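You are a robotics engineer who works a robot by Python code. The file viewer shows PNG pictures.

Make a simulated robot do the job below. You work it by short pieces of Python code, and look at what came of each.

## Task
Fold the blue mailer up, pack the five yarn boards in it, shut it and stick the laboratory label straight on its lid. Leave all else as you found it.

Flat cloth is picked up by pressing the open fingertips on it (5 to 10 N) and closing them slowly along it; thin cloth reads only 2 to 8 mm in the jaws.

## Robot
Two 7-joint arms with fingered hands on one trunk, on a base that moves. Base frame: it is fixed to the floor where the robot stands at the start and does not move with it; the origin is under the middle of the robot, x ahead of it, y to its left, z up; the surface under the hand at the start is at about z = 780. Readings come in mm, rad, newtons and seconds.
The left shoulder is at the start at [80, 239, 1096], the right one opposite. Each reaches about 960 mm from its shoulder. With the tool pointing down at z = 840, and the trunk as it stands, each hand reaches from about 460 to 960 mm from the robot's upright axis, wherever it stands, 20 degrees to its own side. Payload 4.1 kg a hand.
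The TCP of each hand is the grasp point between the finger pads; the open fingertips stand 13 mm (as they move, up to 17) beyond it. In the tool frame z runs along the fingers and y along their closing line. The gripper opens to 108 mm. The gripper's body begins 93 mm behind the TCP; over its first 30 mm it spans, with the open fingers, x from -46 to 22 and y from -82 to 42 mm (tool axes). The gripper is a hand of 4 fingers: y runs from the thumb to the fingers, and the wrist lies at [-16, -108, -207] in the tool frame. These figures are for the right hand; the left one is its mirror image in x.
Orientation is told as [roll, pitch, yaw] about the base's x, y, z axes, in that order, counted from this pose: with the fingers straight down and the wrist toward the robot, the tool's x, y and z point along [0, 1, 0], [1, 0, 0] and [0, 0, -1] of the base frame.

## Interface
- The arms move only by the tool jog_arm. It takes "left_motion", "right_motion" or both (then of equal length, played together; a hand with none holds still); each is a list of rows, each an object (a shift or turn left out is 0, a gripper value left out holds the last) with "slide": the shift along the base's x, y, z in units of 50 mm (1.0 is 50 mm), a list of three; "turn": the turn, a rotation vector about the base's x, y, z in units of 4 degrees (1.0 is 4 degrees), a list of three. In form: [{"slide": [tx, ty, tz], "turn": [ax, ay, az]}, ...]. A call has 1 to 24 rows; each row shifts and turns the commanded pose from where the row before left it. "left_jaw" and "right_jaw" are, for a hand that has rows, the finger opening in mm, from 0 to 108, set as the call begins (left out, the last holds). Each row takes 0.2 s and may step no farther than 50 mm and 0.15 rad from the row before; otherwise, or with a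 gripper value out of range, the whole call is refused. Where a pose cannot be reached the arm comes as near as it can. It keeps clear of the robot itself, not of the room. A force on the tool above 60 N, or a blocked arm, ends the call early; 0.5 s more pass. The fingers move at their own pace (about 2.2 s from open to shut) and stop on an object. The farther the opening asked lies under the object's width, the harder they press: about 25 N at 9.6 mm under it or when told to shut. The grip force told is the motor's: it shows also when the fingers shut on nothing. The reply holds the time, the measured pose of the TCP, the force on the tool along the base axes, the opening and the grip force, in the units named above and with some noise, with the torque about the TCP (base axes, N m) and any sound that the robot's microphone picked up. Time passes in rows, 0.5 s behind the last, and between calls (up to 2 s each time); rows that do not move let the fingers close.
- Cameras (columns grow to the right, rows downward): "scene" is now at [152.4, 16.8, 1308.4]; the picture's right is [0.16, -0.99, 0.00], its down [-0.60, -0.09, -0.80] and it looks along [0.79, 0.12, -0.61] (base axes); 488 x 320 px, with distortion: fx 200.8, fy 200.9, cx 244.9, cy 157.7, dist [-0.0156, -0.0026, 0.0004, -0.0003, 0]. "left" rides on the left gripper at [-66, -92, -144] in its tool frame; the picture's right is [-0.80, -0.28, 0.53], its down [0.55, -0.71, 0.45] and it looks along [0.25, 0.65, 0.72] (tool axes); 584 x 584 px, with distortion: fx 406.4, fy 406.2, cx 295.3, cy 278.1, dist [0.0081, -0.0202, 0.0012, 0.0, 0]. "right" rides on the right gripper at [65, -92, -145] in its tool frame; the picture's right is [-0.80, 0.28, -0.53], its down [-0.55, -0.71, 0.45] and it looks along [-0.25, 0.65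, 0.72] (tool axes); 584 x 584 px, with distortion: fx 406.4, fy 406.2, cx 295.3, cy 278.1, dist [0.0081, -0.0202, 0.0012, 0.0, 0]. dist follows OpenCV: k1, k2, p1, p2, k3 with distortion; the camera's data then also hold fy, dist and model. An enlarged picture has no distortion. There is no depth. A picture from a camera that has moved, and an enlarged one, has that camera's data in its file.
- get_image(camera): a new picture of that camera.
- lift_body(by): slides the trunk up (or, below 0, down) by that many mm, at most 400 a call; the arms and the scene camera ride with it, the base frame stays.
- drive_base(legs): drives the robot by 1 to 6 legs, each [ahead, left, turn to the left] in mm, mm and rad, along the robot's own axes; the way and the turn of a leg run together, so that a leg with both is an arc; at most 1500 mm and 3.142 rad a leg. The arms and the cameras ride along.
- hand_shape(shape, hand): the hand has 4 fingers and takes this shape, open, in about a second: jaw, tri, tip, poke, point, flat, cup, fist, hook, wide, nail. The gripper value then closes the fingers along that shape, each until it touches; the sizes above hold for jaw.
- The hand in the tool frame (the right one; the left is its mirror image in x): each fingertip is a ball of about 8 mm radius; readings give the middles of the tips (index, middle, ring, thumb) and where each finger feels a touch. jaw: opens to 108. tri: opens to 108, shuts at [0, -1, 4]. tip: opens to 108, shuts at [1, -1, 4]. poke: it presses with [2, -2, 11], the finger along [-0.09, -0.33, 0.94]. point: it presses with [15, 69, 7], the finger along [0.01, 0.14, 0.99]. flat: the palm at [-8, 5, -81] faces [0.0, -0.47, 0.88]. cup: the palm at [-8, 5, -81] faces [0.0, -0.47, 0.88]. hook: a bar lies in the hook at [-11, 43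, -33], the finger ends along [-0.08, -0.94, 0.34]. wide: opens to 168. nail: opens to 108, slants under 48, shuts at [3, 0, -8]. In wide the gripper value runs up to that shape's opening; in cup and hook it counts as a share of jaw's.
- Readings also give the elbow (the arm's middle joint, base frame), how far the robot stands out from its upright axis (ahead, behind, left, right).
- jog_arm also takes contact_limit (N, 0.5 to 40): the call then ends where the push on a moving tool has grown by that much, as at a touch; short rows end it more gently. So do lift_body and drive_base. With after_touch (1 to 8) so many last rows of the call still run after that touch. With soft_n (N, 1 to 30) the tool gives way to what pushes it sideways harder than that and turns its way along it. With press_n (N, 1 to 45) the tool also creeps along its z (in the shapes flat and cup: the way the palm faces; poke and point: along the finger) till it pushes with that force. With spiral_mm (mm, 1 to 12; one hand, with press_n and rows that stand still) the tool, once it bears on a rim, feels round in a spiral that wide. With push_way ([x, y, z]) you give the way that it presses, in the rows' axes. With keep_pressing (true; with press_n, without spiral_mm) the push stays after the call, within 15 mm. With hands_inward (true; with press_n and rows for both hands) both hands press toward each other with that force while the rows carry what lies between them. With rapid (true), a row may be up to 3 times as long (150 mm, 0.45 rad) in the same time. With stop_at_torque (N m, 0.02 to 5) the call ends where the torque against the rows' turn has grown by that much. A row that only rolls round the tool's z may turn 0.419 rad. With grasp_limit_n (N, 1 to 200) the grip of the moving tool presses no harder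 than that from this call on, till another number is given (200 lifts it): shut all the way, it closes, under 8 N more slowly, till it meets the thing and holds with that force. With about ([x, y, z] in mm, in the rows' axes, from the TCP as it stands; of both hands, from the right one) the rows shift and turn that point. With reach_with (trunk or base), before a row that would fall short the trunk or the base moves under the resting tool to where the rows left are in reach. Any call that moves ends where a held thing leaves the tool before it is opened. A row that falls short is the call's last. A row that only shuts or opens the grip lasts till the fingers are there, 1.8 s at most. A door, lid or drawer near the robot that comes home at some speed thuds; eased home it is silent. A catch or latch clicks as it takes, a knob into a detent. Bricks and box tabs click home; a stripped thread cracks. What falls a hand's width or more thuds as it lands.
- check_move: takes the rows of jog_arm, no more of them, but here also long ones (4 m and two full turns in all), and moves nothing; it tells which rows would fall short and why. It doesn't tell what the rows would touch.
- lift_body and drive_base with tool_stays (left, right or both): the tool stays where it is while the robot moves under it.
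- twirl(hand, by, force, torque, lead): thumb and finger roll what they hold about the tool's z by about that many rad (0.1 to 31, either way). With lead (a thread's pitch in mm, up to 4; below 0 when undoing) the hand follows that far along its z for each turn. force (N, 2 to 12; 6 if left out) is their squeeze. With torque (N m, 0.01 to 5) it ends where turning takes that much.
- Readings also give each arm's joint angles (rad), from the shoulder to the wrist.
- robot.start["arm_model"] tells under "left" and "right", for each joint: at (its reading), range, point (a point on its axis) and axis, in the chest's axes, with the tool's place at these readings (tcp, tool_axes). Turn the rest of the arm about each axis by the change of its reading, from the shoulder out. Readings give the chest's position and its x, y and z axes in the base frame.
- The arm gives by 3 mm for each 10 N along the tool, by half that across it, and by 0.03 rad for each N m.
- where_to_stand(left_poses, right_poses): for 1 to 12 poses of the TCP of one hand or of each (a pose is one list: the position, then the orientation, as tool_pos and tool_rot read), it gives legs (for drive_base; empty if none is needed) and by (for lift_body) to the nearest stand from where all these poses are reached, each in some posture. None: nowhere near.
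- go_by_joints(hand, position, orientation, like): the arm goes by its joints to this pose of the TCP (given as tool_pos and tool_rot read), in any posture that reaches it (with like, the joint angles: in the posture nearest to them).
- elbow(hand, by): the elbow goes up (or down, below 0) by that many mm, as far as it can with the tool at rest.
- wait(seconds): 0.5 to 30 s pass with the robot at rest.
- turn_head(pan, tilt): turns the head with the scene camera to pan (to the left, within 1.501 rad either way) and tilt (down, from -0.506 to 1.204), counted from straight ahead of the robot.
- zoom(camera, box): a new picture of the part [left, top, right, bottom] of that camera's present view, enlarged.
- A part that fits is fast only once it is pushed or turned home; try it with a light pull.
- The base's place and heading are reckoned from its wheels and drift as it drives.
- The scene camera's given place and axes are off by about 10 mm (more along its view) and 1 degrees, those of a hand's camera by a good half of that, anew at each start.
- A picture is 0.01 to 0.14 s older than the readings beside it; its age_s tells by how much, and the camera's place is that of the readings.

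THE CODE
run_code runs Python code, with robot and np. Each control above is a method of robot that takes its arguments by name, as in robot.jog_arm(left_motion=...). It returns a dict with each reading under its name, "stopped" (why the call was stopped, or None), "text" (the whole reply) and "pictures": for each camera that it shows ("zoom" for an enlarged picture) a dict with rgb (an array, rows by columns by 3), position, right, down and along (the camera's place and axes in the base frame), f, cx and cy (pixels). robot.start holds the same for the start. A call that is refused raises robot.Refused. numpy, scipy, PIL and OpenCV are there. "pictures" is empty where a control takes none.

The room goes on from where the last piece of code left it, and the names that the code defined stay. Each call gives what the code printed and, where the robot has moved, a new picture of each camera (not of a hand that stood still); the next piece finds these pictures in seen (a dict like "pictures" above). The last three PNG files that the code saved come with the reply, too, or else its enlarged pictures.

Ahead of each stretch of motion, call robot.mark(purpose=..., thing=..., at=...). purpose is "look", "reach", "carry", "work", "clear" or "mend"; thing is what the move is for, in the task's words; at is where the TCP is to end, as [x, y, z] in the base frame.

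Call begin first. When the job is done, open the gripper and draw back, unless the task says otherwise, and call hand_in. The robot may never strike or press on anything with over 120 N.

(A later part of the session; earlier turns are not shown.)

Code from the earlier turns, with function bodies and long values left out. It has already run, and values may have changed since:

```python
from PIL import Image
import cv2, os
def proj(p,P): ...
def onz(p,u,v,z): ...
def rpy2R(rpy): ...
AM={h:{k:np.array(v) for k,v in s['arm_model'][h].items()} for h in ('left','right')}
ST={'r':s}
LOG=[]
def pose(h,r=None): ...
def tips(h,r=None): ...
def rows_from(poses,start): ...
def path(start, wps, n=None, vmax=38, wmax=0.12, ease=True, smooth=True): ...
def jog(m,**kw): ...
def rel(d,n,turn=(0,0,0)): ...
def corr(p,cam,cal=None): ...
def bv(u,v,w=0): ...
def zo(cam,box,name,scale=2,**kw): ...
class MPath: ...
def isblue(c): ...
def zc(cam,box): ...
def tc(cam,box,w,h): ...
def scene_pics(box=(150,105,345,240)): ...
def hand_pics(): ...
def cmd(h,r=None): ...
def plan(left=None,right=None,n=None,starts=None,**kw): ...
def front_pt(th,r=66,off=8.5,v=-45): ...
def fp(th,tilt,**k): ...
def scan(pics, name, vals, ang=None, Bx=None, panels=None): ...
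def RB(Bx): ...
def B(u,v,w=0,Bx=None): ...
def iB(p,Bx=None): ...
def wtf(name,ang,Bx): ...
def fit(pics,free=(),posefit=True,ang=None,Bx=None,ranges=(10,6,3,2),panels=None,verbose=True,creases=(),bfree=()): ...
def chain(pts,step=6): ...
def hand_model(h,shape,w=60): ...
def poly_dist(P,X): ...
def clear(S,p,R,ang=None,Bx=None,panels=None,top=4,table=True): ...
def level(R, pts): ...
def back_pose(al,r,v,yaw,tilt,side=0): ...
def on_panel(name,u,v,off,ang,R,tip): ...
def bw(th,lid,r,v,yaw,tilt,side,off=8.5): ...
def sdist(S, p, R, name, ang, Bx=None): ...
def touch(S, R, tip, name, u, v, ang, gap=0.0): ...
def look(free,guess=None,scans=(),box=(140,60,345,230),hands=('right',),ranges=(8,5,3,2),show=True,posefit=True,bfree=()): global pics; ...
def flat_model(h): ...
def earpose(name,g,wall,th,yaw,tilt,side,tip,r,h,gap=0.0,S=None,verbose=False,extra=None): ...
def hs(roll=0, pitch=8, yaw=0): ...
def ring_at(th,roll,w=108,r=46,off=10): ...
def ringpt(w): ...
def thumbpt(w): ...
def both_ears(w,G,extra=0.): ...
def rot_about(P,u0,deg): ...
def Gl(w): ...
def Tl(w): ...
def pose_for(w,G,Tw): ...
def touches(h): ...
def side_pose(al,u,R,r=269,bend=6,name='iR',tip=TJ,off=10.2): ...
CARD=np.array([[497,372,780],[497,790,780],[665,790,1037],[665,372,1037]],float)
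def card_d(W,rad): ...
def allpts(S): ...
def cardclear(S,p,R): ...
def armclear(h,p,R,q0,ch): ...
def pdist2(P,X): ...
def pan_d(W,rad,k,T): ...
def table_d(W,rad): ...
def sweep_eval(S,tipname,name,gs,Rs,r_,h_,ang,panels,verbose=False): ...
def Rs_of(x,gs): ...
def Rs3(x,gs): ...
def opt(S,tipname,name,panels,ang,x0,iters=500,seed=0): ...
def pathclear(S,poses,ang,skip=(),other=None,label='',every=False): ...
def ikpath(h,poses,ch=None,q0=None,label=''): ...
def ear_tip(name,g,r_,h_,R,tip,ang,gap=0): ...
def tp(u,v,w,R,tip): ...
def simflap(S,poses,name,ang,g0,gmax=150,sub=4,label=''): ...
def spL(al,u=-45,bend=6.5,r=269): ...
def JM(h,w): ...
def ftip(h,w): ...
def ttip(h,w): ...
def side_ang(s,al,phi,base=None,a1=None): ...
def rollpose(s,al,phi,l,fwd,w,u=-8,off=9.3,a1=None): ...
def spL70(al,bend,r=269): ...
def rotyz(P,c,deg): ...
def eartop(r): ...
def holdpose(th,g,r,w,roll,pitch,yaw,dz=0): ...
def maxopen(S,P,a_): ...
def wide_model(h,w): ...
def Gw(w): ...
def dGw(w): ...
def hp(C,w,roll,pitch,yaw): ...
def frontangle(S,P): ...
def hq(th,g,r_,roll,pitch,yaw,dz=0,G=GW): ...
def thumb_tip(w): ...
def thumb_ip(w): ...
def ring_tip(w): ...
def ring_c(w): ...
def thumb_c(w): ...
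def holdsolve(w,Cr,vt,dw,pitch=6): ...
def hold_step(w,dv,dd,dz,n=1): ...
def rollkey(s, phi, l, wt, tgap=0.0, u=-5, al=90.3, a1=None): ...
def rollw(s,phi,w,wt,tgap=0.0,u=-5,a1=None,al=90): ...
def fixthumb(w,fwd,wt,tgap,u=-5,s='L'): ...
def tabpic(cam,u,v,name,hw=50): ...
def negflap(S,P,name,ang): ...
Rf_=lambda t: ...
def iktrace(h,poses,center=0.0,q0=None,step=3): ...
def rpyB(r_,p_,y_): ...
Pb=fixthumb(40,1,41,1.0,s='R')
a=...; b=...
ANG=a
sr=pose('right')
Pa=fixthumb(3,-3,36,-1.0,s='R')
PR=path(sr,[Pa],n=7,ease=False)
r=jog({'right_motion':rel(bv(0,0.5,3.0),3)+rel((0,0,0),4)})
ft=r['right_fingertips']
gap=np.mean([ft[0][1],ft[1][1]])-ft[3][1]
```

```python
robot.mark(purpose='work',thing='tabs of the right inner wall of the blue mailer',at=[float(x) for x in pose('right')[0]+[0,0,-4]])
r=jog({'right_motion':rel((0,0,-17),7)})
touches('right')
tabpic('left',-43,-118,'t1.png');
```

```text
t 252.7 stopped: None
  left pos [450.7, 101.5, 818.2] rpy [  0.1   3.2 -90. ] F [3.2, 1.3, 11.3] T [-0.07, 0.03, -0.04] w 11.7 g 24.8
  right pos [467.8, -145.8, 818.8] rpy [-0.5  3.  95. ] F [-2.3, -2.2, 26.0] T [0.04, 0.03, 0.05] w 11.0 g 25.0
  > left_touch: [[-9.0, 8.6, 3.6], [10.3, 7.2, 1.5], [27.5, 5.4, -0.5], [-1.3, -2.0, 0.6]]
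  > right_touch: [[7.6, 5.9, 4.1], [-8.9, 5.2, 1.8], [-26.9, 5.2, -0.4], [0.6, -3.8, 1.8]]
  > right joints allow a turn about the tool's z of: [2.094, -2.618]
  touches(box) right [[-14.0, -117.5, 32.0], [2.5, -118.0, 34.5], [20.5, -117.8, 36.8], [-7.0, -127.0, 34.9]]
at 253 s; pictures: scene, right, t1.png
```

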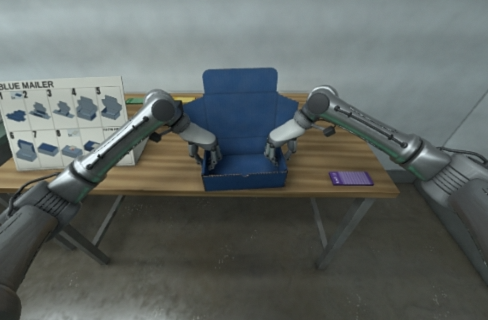

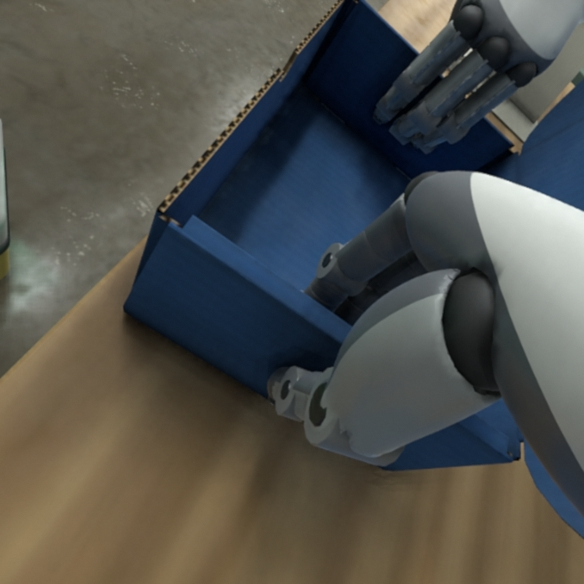

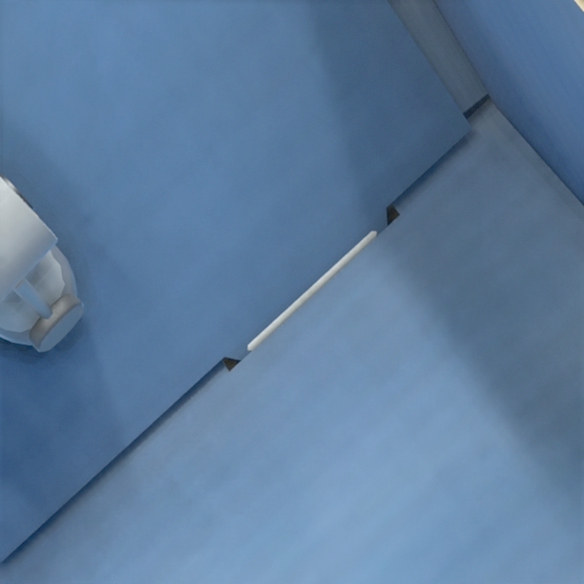

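```python
r=jog({'right_motion':rel((0,0,-6),3)})
touches('right')
tabpic('left',-43,-118,'t1.png');
```

```text
t 253.8 stopped: None
  left pos [450.7, 101.5, 818.2] rpy [  0.1   3.2 -90. ] F [2.4, 1.2, 10.5] T [-0.07, 0.04, -0.08] w 11.6 g 25.2
  right pos [467.6, -145.9, 815.4] rpy [-0.5  2.8 94.9] F [-3.0, -3.7, 32.6] T [0.07, 0.02, 0.03] w 11.4 g 25.4
  > left_touch: [[-9.0, 7.7, 3.8], [10.2, 7.0, 2.1], [27.1, 5.2, -0.9], [-0.3, -1.9, 1.3]]
  > right_touch: [[7.5, 5.1, 2.8], [-9.9, 4.5, 1.9], [-26.7, 3.6, -1.4], [0.9, -5.5, 1.2]]
  > right joints allow a turn about the tool's z of: [2.094, -2.618]
  > heard: click, click
  touches(box) right [[-14.1, -118.3, 30.0], [3.3, -118.8, 31.1], [20.1, -119.5, 34.6], [-7.5, -128.8, 32.2]]
at 254 s; pictures: scene, right, t1.png
```

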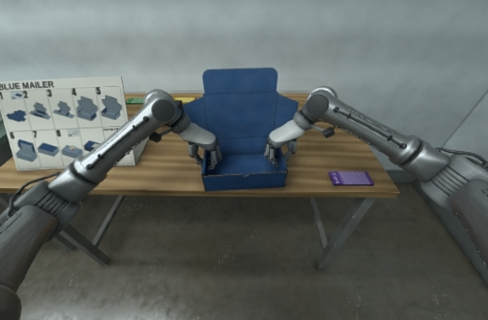

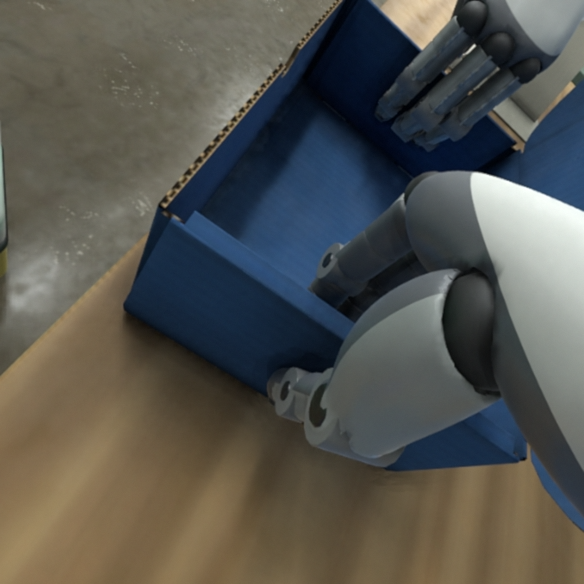

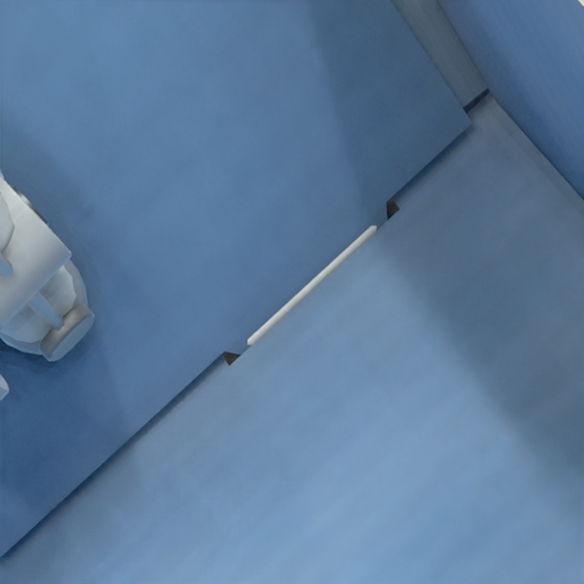

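```python
ANG.update(rR=90,iR=90,sR=90,rL=90,iL=90,sL=90)
pf=corr(robot.get_image(camera='right')['pictures']['right'],'right'); pr,Rr=pose('right')
def oldcam(t,h='right',ref=None):
    L_=min(LOG,key=lambda L:abs(L['clock']-t)); p=np.array(L_[h+'_tool_pos']); R=rpy2R(L_[h+'_tool_rot']); q=dict(pf)
    q['position']=p+R@((np.array(pf['position'])-pr)@Rr)
    for k in ('right','down','along'): q[k]=R@(np.array(pf[k])@Rr)
    return q
for t,pts in ((210.8,[(188,625),(208,597),(168,655)]),(200.2,[(211,597),(232,568),(189,625)]),(158.7,[(378,457),(353,437),(405,475)])):
    print(t,[onz(oldcam(t),u_/1.5,v_/1.5,786).round(0).tolist() for u_,v_ in pts])
psf=robot.get_image(camera='scene')['pictures']['scene']
Image.fromarray(np.asarray(robot.zoom(camera='scene',box=[0,40,244,200])['pictures']['zoom']['rgb']).astype(np.uint8)).resize((976,640),Image.BICUBIC).save('t1.png')
Image.fromarray(np.asarray(robot.zoom(camera='scene',box=[0,120,300,319])['pictures']['zoom']['rgb']).astype(np.uint8)).resize((976,640),Image.BICUBIC).save('t2.png')
st0=robot.start['pictures']; print(st0.keys()); Image.fromarray(np.asarray(st0['scene']['rgb']).astype(np.uint8)).resize((976,640),Image.BICUBIC).save('t3.png')
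print(robot.start['text'][:1500])
```

```text
210.8 [[873.0, 709.0, 786.0], [895.0, 656.0, 786.0], [845.0, 758.0, 786.0]]
200.2 [[859.0, 690.0, 786.0], [880.0, 630.0, 786.0], [842.0, 760.0, 786.0]]
158.7 [[866.0, 704.0, 786.0], [830.0, 755.0, 786.0], [919.0, 677.0, 786.0]]
dict_keys(['scene', 'right', 'left'])
clock: 0.0
left_tool_pos: [530.6, 416.2, 1032.6]
left_tool_rot: [-0.003, 0.001, 0.0]
left_ft_force: [0.3, -0.4, -1.9]
left_ft_torque: [0.0, -0.01, 0.0]
left_width: 107.8
left_grasp_force: 0.0
left_shape: jaw
left_fingertips: [[-9.0, 60.4, 3.5], [9.3, 62.0, 3.6], [27.4, 62.6, -0.1], [7.0, -61.4, 1.6]]
left_joint angles: [0.466, 1.354, 0.08, 2.288, 1.286, -1.653, 0.803]
left_elbow: [189.1, 604.7, 1046.8]
right_tool_pos: [554.7, -88.5, 1029.0]
right_tool_rot: [-0.003, 0.003, 0.0]
right_ft_force: [-0.7, 0.3, -0.1]
right_ft_torque: [0.0, 0.02, 0.01]
right_width: 107.7
right_grasp_force: 0.0
right_shape: jaw
right_fingertips: [[9.4, 60.7, 3.9], [-10.4, 61.3, 4.0], [-28.0, 61.9, 0.6], [-6.4, -61.0, 1.8]]
right_joint angles: [1.529, 0.946, -0.944, 1.983, -1.927, 1.689, -1.854]
right_elbow: [411.4, -432.4, 1179.2]
trunk travel left (down, up): [-600.0, 340.0]
robot x, y, heading: [-2.2, 1.0, 0.001]
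stands out: [637.0, 289.0, 685.0, 504.0]
chest position: [4.5, 2.6, 1093.2]
chest axes: [[1.0, 0.0, -0.0036], [0.0, 1.0, -0.0011], [0.0036, 0.0011, 1.0]]
head pan, tilt: [0.155, 0.648]
at 254 s; pictures: t1.png, t2.png, t3.png
```

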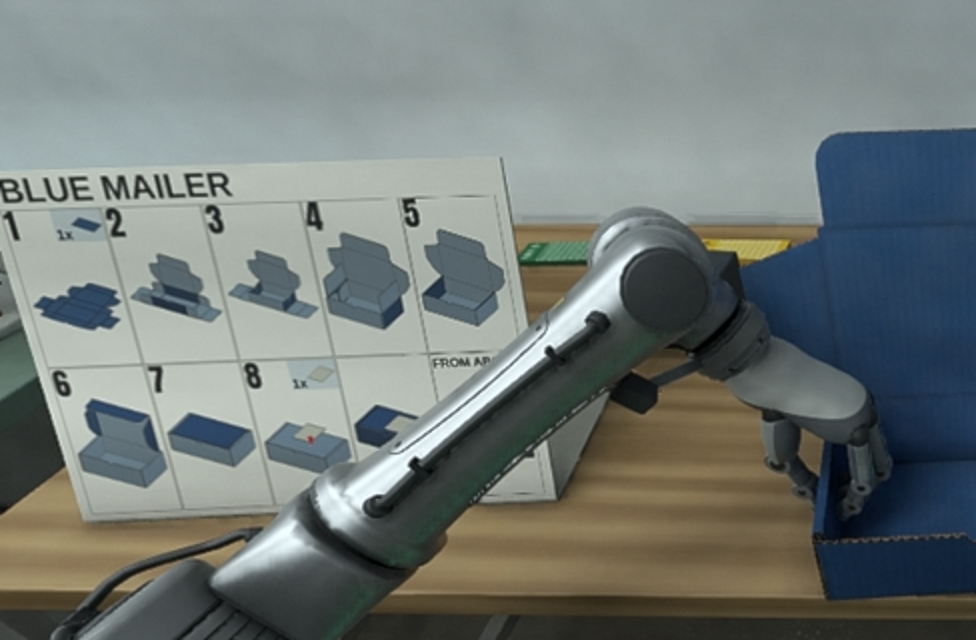

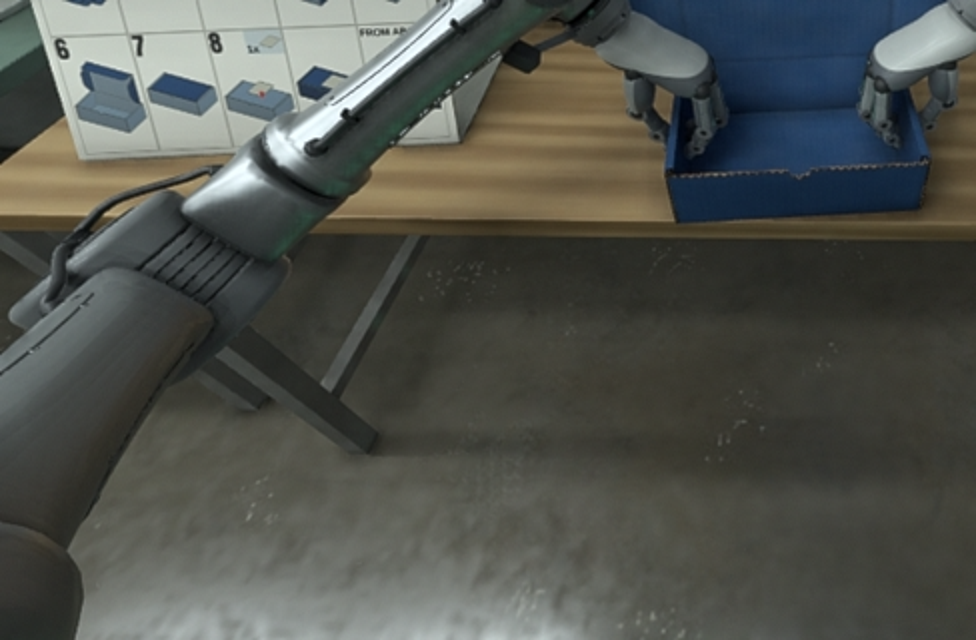

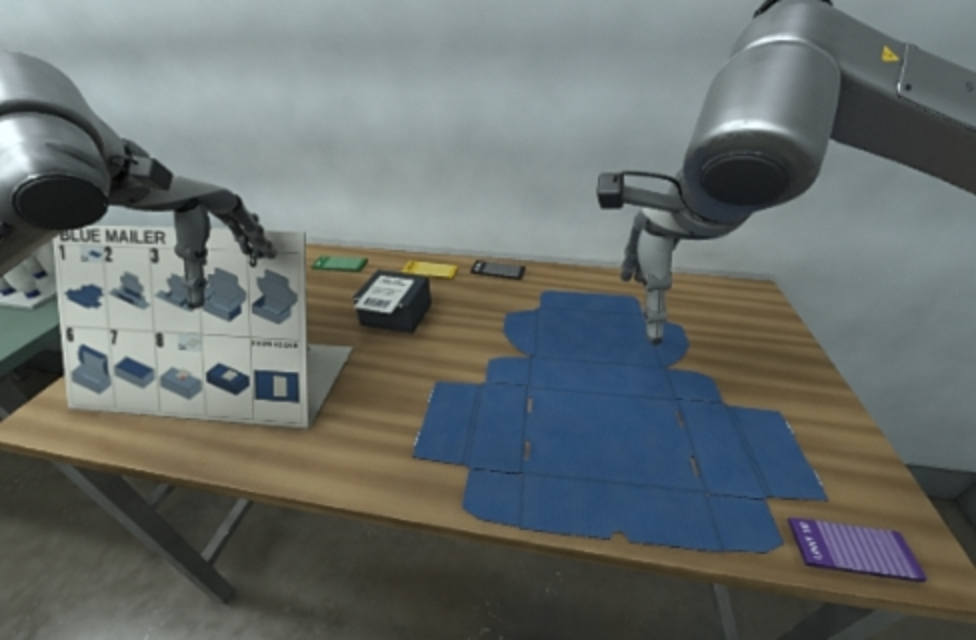

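```python
p=robot.get_image(camera='scene')['pictures']['scene']
Image.fromarray(np.asarray(p['rgb']).astype(np.uint8)).resize((1464,960),Image.LANCZOS).save('s1.png')
for h in ('left','right'):
    q=robot.get_image(camera=h)['pictures'][h]
    Image.fromarray(np.asarray(q['rgb']).astype(np.uint8)).resize((876,876),Image.LANCZOS).save('s_%s.png'%h)
```

```text
at 254 s; pictures: s1.png, s_left.png, s_right.png
```

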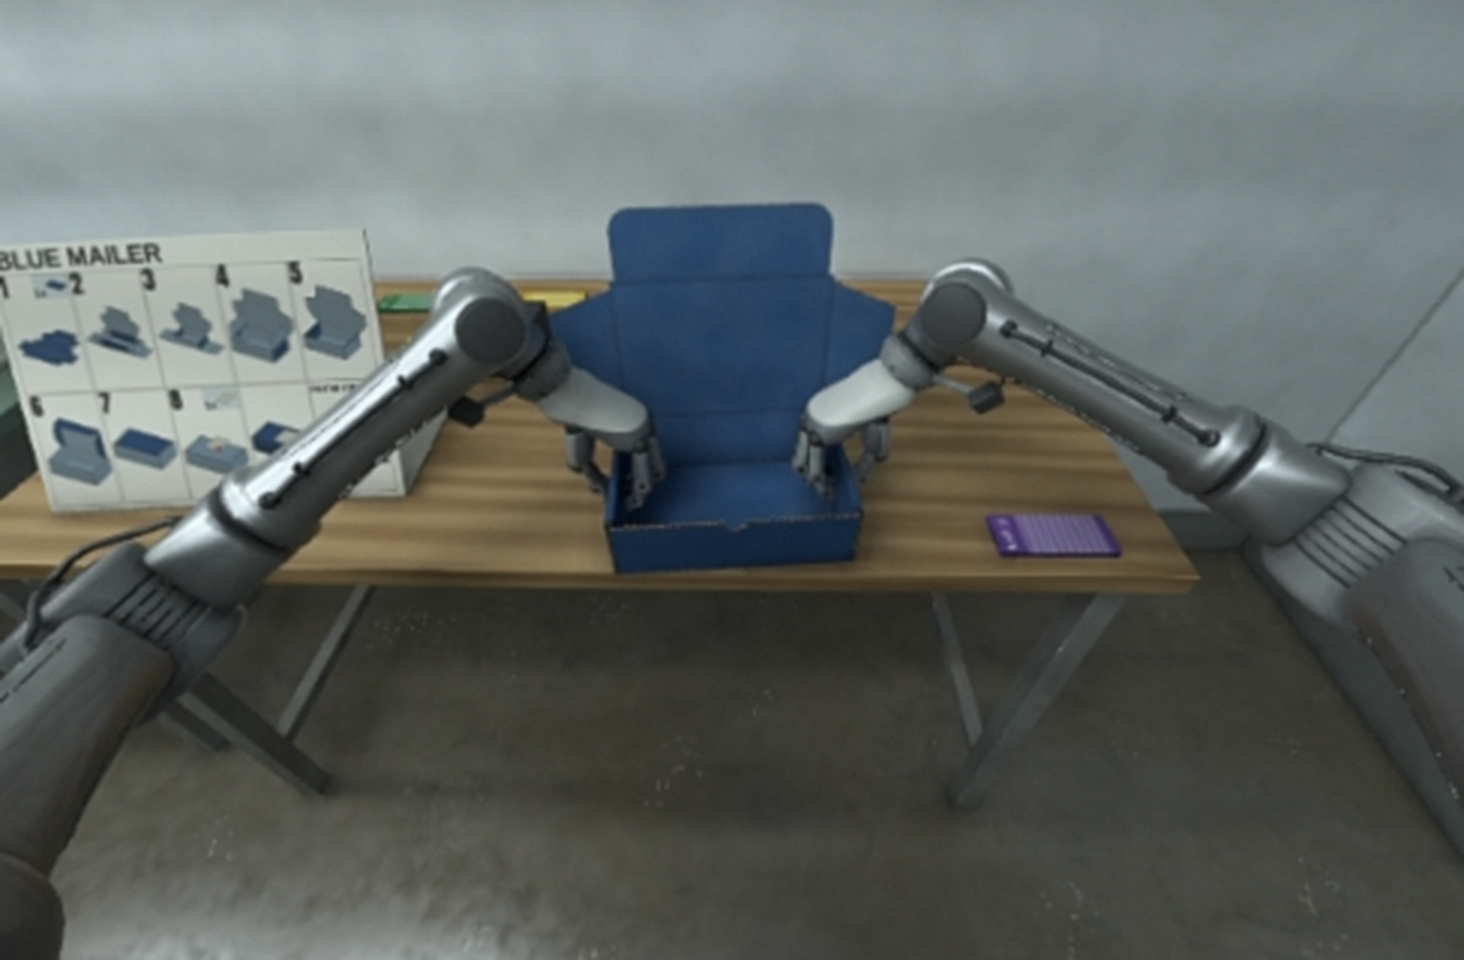

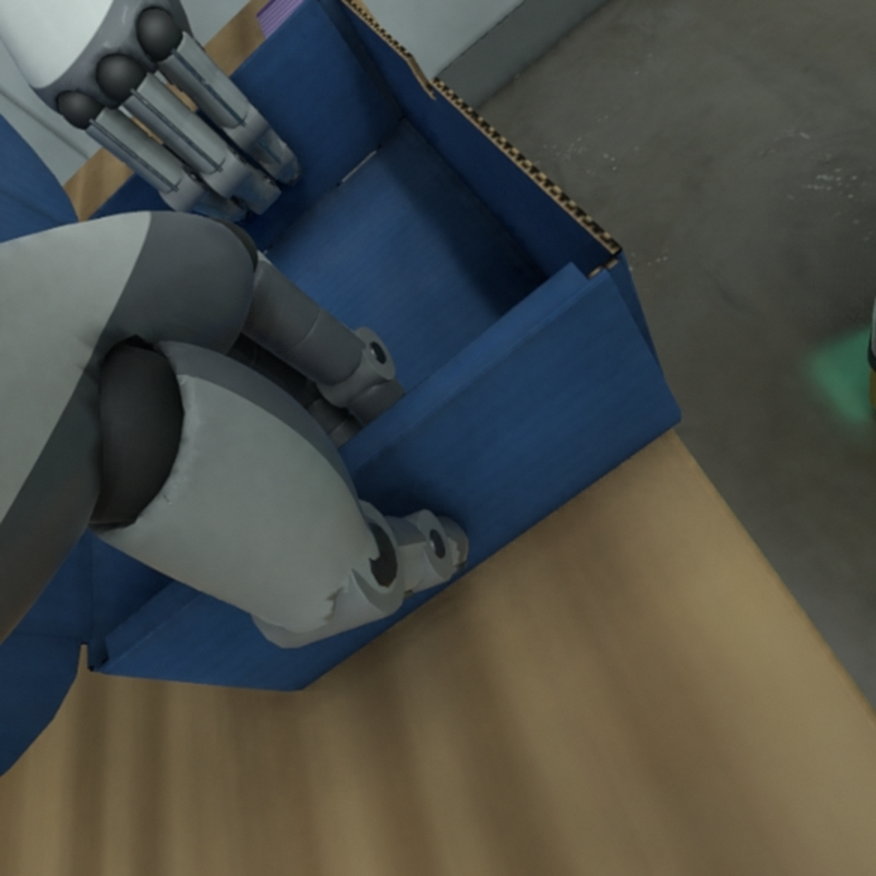

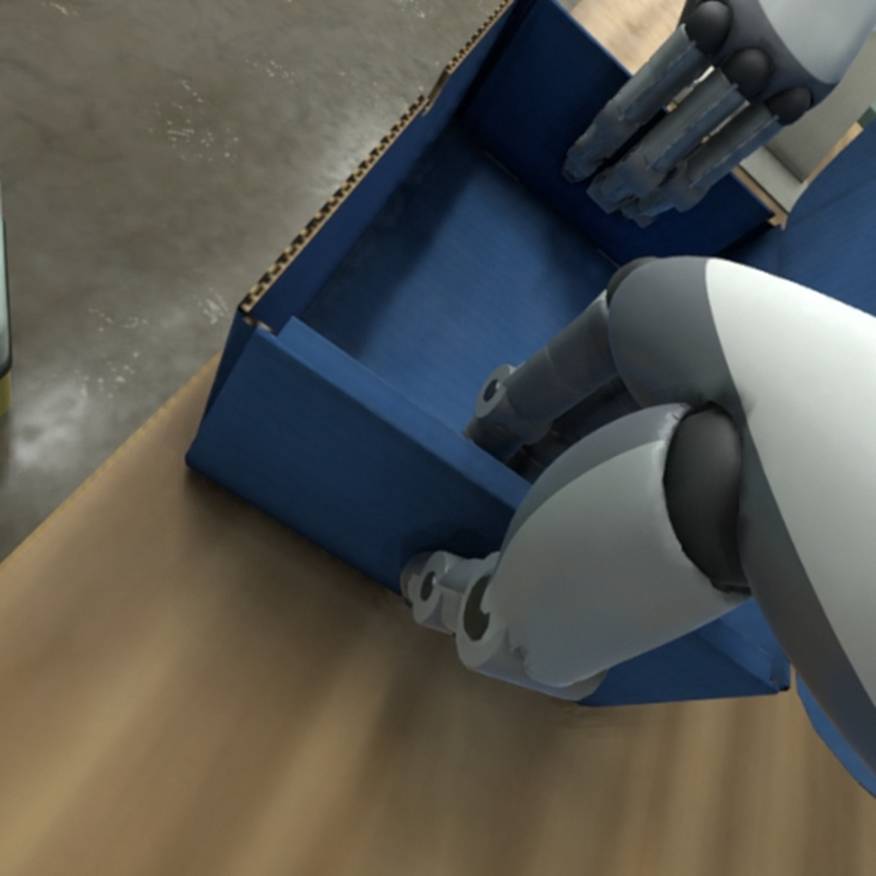

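```python
z=robot.zoom(camera='scene',box=[0,120,80,175])['pictures']['zoom']
Image.fromarray(np.asarray(z['rgb']).astype(np.uint8)).resize((np.asarray(z['rgb']).shape[1]*2,np.asarray(z['rgb']).shape[0]*2),Image.LANCZOS).save('c1.png')
z=robot.zoom(camera='scene',box=[60,115,140,170])['pictures']['zoom']
Image.fromarray(np.asarray(z['rgb']).astype(np.uint8)).resize((np.asarray(z['rgb']).shape[1]*2,np.asarray(z['rgb']).shape[0]*2),Image.LANCZOS).save('c2.png')
print(ST['r']['text'])
print(CARD)
import os; print(sorted(os.listdir('.'))[:200])
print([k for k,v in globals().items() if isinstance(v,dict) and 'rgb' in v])
```

```text
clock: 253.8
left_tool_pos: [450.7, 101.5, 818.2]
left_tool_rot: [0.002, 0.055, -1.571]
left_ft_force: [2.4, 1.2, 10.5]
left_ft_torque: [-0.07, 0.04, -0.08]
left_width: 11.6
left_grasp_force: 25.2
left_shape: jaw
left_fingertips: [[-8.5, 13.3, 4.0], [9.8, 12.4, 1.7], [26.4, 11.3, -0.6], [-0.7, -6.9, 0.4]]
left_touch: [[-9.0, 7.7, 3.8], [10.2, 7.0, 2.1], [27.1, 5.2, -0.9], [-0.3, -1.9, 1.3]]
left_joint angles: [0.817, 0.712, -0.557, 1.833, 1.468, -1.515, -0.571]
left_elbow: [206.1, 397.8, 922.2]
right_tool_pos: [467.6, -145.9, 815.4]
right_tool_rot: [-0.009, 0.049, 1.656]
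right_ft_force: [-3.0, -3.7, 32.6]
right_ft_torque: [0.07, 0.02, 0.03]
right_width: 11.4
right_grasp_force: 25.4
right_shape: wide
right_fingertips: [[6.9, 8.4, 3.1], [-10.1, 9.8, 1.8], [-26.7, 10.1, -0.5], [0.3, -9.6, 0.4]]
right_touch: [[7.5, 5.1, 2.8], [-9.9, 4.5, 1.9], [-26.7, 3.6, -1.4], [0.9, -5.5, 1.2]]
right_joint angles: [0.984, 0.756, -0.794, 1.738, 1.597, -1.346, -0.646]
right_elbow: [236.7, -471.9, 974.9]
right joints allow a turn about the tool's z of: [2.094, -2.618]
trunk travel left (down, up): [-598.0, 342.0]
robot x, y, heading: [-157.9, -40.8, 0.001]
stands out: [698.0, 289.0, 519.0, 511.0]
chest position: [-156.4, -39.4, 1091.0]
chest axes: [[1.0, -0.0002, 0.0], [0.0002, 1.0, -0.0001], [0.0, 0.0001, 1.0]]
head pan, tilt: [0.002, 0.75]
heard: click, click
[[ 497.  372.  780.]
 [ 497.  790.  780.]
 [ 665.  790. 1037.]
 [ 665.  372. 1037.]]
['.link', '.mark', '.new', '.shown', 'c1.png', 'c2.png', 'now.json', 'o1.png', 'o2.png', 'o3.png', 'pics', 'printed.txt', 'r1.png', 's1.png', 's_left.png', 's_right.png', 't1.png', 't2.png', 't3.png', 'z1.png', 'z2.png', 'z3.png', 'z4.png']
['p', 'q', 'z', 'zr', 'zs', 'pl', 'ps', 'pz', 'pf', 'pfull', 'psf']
at 254 s; pictures: c1.png, c2.png
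```

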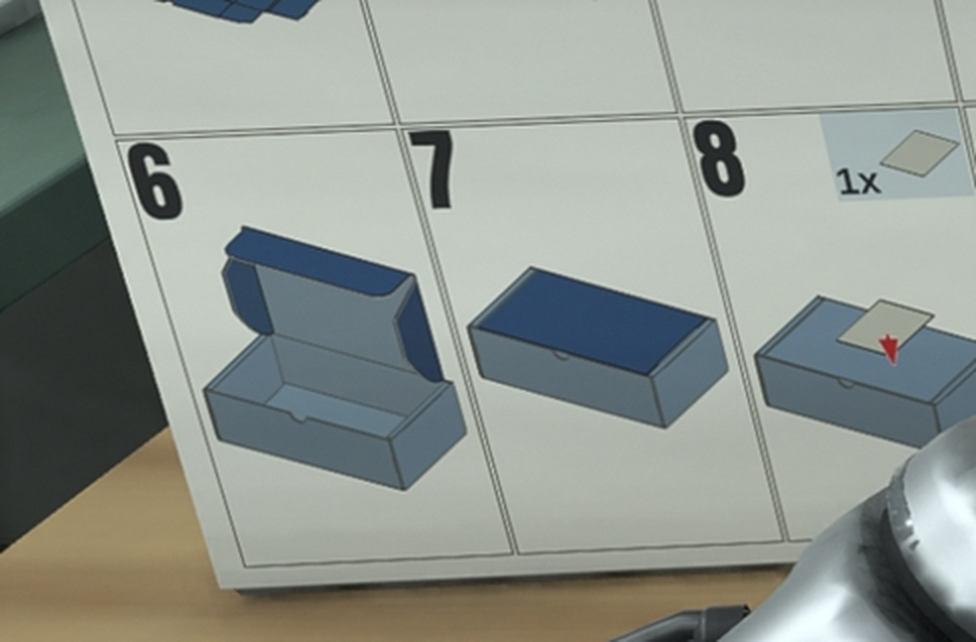

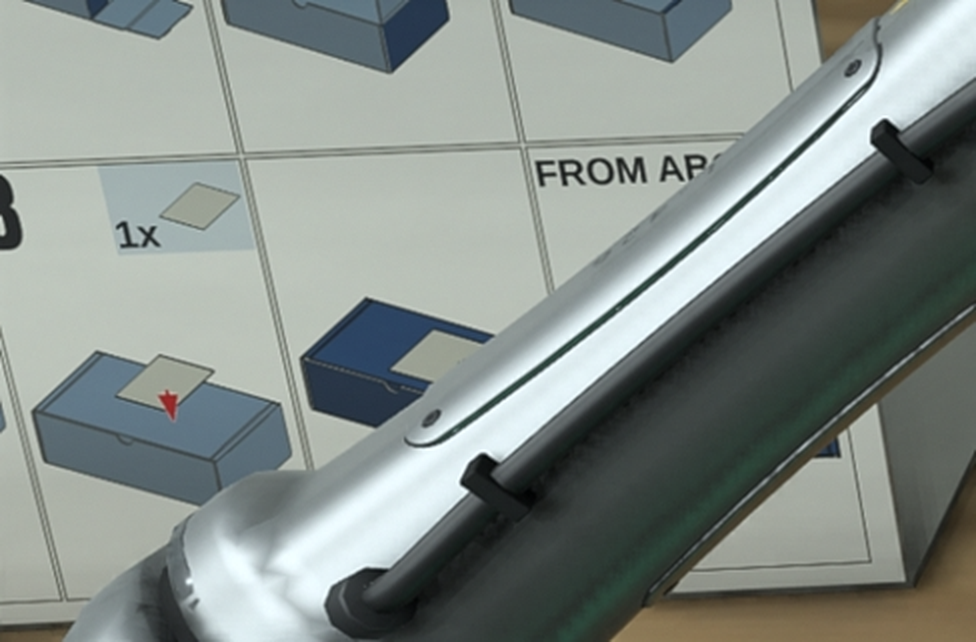

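```python
for h in ('left','right'):
    m=AM[h]; print(h,np.round(m['range'],2).tolist()); print(np.round(m['point'],0).tolist()); print(np.round(m['axis'],2).tolist(), m['at'], m['tcp'])
P=AM['left']['point']; print([round(float(np.linalg.norm(P[i+1]-P[i]))) for i in range(6)])
ps=corr(robot.get_image(camera='scene')['pictures']['scene'],'scene')
for uv in [(1240,548),(1350,700),(1462,862),(1170,550)]:
    print(uv,onz(ps,uv[0]/3,uv[1]/3,0).round(0))
for uv in [(320,790),(215,745),(960,805),(980,745),(285,740)]:
    print('leg',uv,onz(ps,uv[0]/3,uv[1]/3,0).round(0))
print(len(os.listdir('pics')),sorted(os.listdir('pics'))[:10])
print(robot.start['text'] if 'text' in robot.start else robot.start.keys())
```

```text
left [[-1.15, 2.97], [-0.4, 2.57], [-2.57, 2.57], [0.03, 2.51], [-2.86, 2.86], [-2.01, 2.01], [-3.0, 3.0]]
[[66.0, 164.0, 1.0], [76.0, 237.0, 3.0], [101.0, 348.0, -16.0], [188.0, 602.0, -43.0], [264.0, 546.0, 14.0], [413.0, 431.0, 152.0], [447.0, 431.0, 108.0]]
[[0.0, -0.96, -0.3], [0.89, -0.13, 0.43], [-0.22, -0.96, 0.16], [0.46, -0.25, -0.85], [-0.5, 0.72, -0.48], [-0.57, -0.69, -0.44], [-0.61, -0.0, 0.79]] [ 0.47  1.35  0.08  2.29  1.29 -1.65  0.8 ] [522.9 414.7 -54.4]
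right [[-1.15, 2.97], [-0.4, 2.57], [-2.57, 2.57], [0.03, 2.51], [-2.86, 2.86], [-2.01, 2.01], [-3.0, 3.0]]
[[66.0, -167.0, 0.0], [88.0, -234.0, 20.0], [179.0, -302.0, 37.0], [409.0, -434.0, 88.0], [454.0, -340.0, 125.0], [438.0, -108.0, 146.0], [471.0, -108.0, 102.0]]
[[-0.0, -0.96, 0.29], [-0.04, -0.29, -0.96], [0.8, -0.59, 0.15], [-0.32, -0.2, 0.92], [0.15, 0.95, 0.26], [-0.76, 0.28, -0.58], [0.61, 0.0, -0.79]] [ 1.53  0.95 -0.94  1.98 -1.93  1.69 -1.85] [547.3 -91.5 -60.4]
[74, 115, 270, 110, 234, 55]
(1240, 548) [ 1066. -1421.     0.]
(1350, 700) [  620. -1408.     0.]
(1462, 862) [  294. -1395.     0.]
(1170, 550) [ 1059. -1220.     0.]
leg (320, 790) [424. 821.   0.]
leg (215, 745) [ 511. 1099.    0.]
leg (960, 805) [ 407. -467.    0.]
leg (980, 745) [ 525. -540.    0.]
leg (285, 740) [524. 950.   0.]
2208 ['000_left.json', '000_left.png', '000_right.json', '000_right.png', '000_scene.json', '000_scene.png', '001_left.json', '001_left.png', '001_right.json', '001_right.png']
clock: 0.0
left_tool_pos: [530.6, 416.2, 1032.6]
left_tool_rot: [-0.003, 0.001, 0.0]
left_ft_force: [0.3, -0.4, -1.9]
left_ft_torque: [0.0, -0.01, 0.0]
left_width: 107.8
left_grasp_force: 0.0
left_shape: jaw
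left_fingertips: [[-9.0, 60.4, 3.5], [9.3, 62.0, 3.6], [27.4, 62.6, -0.1], [7.0, -61.4, 1.6]]
left_joint angles: [0.466, 1.354, 0.08, 2.288, 1.286, -1.653, 0.803]
left_elbow: [189.1, 604.7, 1046.8]
right_tool_pos: [554.7, -88.5, 1029.0]
right_tool_rot: [-0.003, 0.003, 0.0]
right_ft_force: [-0.7, 0.3, -0.1]
right_ft_torque: [0.0, 0.02, 0.01]
right_width: 107.7
right_grasp_force: 0.0
right_shape: jaw
right_fingertips: [[9.4, 60.7, 3.9], [-10.4, 61.3, 4.0], [-28.0, 61.9, 0.6], [-6.4, -61.0, 1.8]]
right_joint angles: [1.529, 0.946, -0.944, 1.983, -1.927, 1.689, -1.854]
right_elbow: [411.4, -432.4, 1179.2]
trunk travel left (down, up): [-600.0, 340.0]
robot x, y, heading: [-2.2, 1.0, 0.001]
stands out: [637.0, 289.0, 685.0, 504.0]
chest position: [4.5, 2.6, 1093.2]
chest axes: [[1.0, 0.0, -0.0036], [0.0, 1.0, -0.0011], [0.0036, 0.0011, 1.0]]
head pan, tilt: [0.155, 0.648]
at 254 s; pictures: none, as the robot has not moved
```

```python
import json,glob
def loadpic(n):
    j=json.load(open('pics/'+n+'.json')); j['rgb']=np.array(Image.open('pics/'+n+'.png').convert('RGB')); return j
print(json.load(open('pics/000_left.json')))
names=sorted(x[5:-5] for x in glob.glob('pics/*.json'))
print(len(names),names[-8:])
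META={n:json.load(open('pics/'+n+'.json')) for n in names}
def sees(n,P,mar=10):
    j=META[n]
    try:
        uv=proj(j,P)[0]
    except Exception as e: return None
    W=584 if 'scene' not in n else 488; H=584 if 'scene' not in n else 320
    return (mar<uv[0]<W-mar) and (mar<uv[1]<H-mar)
hn=[n for n in names if n.endswith(('left','right'))]
print(len(hn))
print('column',[n for n in hn if sees(n,[-20,-30,760])])
print('red',[(n,np.round(META[n]['position']).tolist()) for n in hn if sees(n,[865,700,785])][:60])
```

```text
{'position': [438.6, 351.3, 1180.1], 'right': [-0.2839, -0.7985, -0.5308], 'down': [-0.7057, 0.5489, -0.4482], 'along': [0.6492, 0.2474, -0.7193], 'f': 406.4, 'cx': 295.3, 'cy': 278.1, 'fy': 406.2, 'dist': [0.0081, -0.0202, 0.0012, 0.0, 0], 'model': 'radial', 'age_s': 0.042}
1104 ['992_zoom', '993_zoom', '994_zoom', '995_zoom', '996_zoom', '997_zoom', '998_zoom', '999_zoom']
193
column ['1002_left', '1016_left', '1016_right', '1018_left', '1022_left', '1024_left', '1026_left', '1028_left', '1030_left', '1030_right', '1032_left', '1034_left', '1034_right', '1035_right', '1040_left', '1041_right', '345_right', '488_right', '491_right', '533_right', '535_right', '593_left', '884_left', '898_left', '900_left', '915_left', '931_left', '939_left', '943_left', '955_left', '971_left', '986_left']
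red [('000_left', [439.0, 351.0, 1180.0]), ('001_left', [439.0, 351.0, 1180.0]), ('061_left', [409.0, 252.0, 1179.0]), ('061_right', [433.0, -124.0, 1173.0]), ('072_right', [433.0, -124.0, 1173.0]), ('079_left', [409.0, 252.0, 1179.0]), ('085_left', [409.0, 251.0, 1180.0]), ('085_right', [433.0, -124.0, 1173.0]), ('1002_right', [413.0, -259.0, 945.0]), ('1016_right', [410.0, -230.0, 969.0]), ('128_right', [302.0, -99.0, 910.0]), ('131_right', [304.0, -99.0, 910.0]), ('134_right', [309.0, -98.0, 924.0]), ('295_right', [553.0, -394.0, 860.0]), ('307_right', [538.0, -332.0, 849.0]), ('309_right', [538.0, -332.0, 849.0]), ('319_right', [539.0, -332.0, 848.0]), ('331_right', [540.0, -334.0, 866.0]), ('333_right', [540.0, -334.0, 866.0]), ('345_right', [434.0, -317.0, 938.0]), ('366_right', [529.0, -345.0, 913.0]), ('368_right', [529.0, -345.0, 913.0]), ('370_right', [529.0, -345.0, 913.0]), ('381_right', [385.0, -331.0, 831.0]), ('390_right', [380.0, -299.0, 826.0]), ('392_right', [380.0, -299.0, 826.0]), ('403_right', [175.0, -384.0, 881.0]), ('414_right', [329.0, -309.0, 884.0]), ('416_right', [329.0, -309.0, 884.0]), ('429_right', [412.0, -240.0, 985.0]), ('440_right', [321.0, -246.0, 963.0]), ('451_right', [323.0, -253.0, 931.0]), ('462_right', [323.0, -259.0, 901.0]), ('464_right', [323.0, -259.0, 901.0]), ('475_right', [317.0, -250.0, 941.0]), ('488_right', [229.0, -415.0, 827.0]), ('491_right', [229.0, -415.0, 827.0]), ('505_right', [258.0, -302.0, 970.0]), ('519_right', [260.0, -193.0, 973.0]), ('533_right', [296.0, -388.0, 1002.0]), ('535_right', [296.0, -388.0, 1002.0]), ('550_right', [348.0, -149.0, 936.0]), ('564_right', [351.0, -150.0, 936.0]), ('579_right', [350.0, -149.0, 934.0]), ('593_right', [350.0, -150.0, 934.0]), ('621_right', [350.0, -150.0, 936.0]), ('635_right',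 [350.0, -149.0, 935.0]), ('651_right', [348.0, -148.0, 936.0]), ('653_right', [348.0, -148.0, 936.0]), ('668_right', [347.0, -188.0, 1018.0]), ('684_right', [276.0, -170.0, 977.0]), ('700_right', [250.0, -177.0, 938.0]), ('716_right', [256.0, -176.0, 931.0]), ('757_right', [356.0, -182.0, 1011.0]), ('774_right', [285.0, -176.0, 936.0]), ('778_right', [285.0, -176.0, 936.0]), ('792_right', [286.0, -180.0, 939.0]), ('806_right', [291.0, -177.0, 941.0]), ('836_right', [288.0, -176.0, 933.0]), ('852_right', [288.0, -176.0, 933.0])]
at 254 s; pictures: none, as the robot has not moved
```

```python
def sheet(ns,name,cols=3,sz=480):
    ims=[]
    for n in ns:
        im=cv2.resize(loadpic(n)['rgb'],(sz,sz)); cv2.putText(im,n,(5,20),0,0.6,(255,255,0),2); ims.append(im)
    while len(ims)%cols: ims.append(np.zeros_like(ims[0]))
    Image.fromarray(np.vstack([np.hstack(ims[i:i+cols]) for i in range(0,len(ims),cols)])).save(name)
c=[n for n in hn if sees(n,[-100,-40,760],40)]
print([(n,np.round(META[n]['position']).tolist(),proj(META[n],[-100,-40,760]).round().tolist()) for n in c])
sheet(['488_right','533_right','884_left','900_left','939_left','1018_left'],'t1.png')
```

```text
[('414_right', [329.0, -309.0, 884.0], [[426.0, 437.0]]), ('416_right', [329.0, -309.0, 884.0], [[426.0, 437.0]]), ('852_left', [389.0, 211.0, 964.0], [[75.0, 418.0]])]
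at 254 s; pictures: t1.png
```

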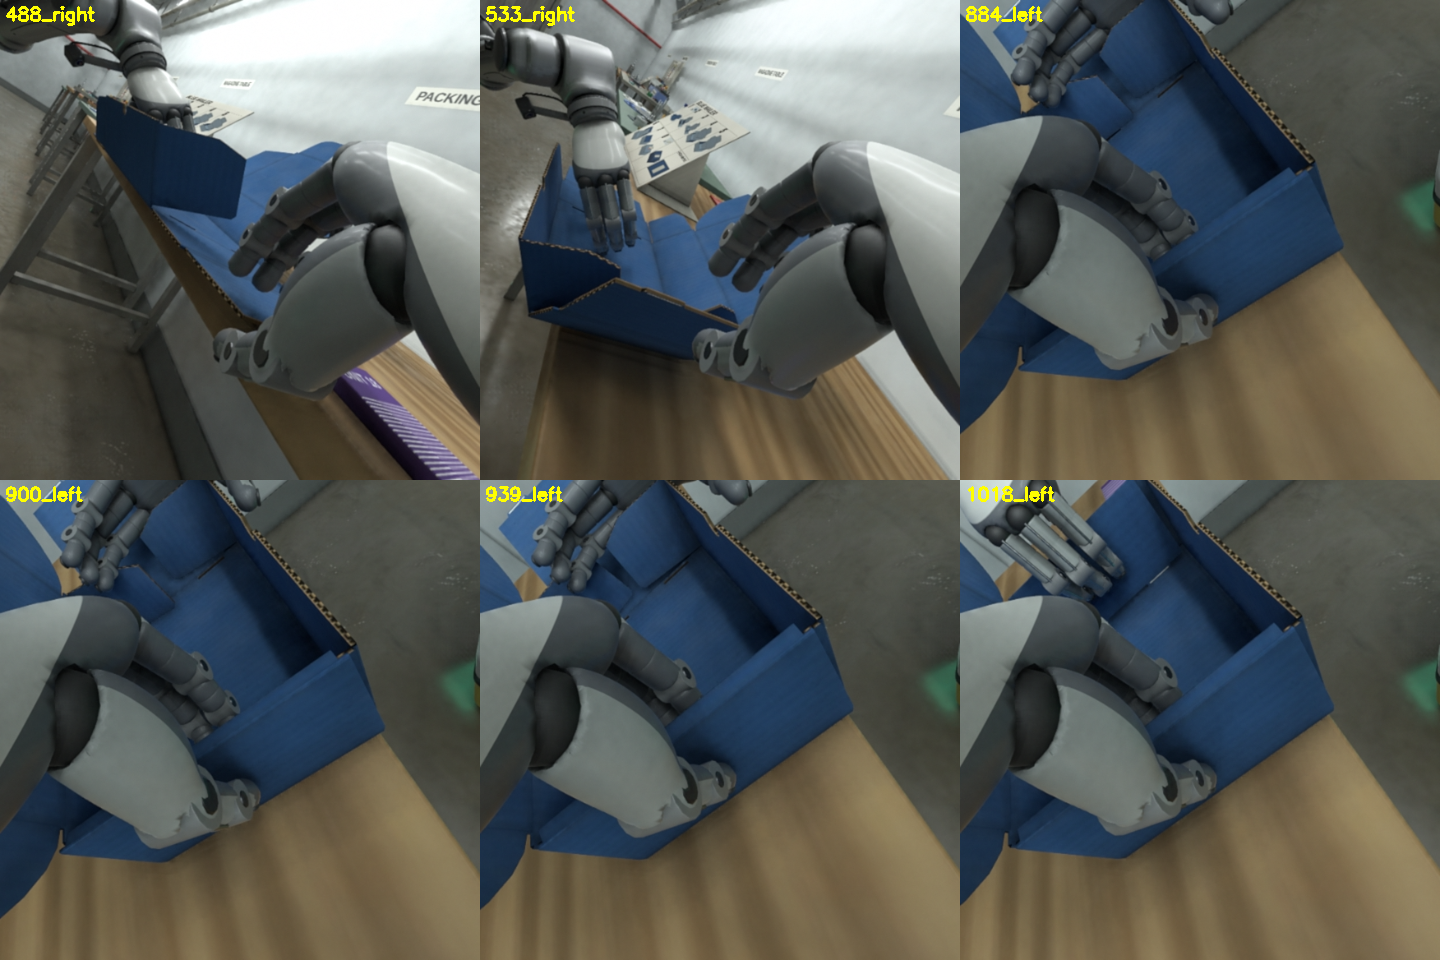

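```python
sheet(['414_right','852_left','345_right','403_right','381_right','429_right'],'t1.png')
for n in ['414_right','852_left']: print(META[n])
```

```text
{'position': [329.1, -309.3, 884.2], 'right': [0.6657, 0.2145, 0.7147], 'down': [0.701, -0.508, -0.5004], 'along': [0.2557, 0.8342, -0.4885], 'f': 406.4, 'cx': 295.3, 'cy': 278.1, 'fy': 406.2, 'dist': [0.0081, -0.0202, 0.0012, 0.0, 0], 'model': 'radial', 'age_s': 0.029}
{'position': [388.8, 210.9, 964.2], 'right': [-0.7973, 0.154, -0.5837], 'down': [0.554, 0.5703, -0.6064], 'along': [0.2396, -0.8069, -0.54], 'f': 406.4, 'cx': 295.3, 'cy': 278.1, 'fy': 406.2, 'dist': [0.0081, -0.0202, 0.0012, 0.0, 0], 'model': 'radial', 'age_s': 0.025}
at 254 s; pictures: t1.png
```

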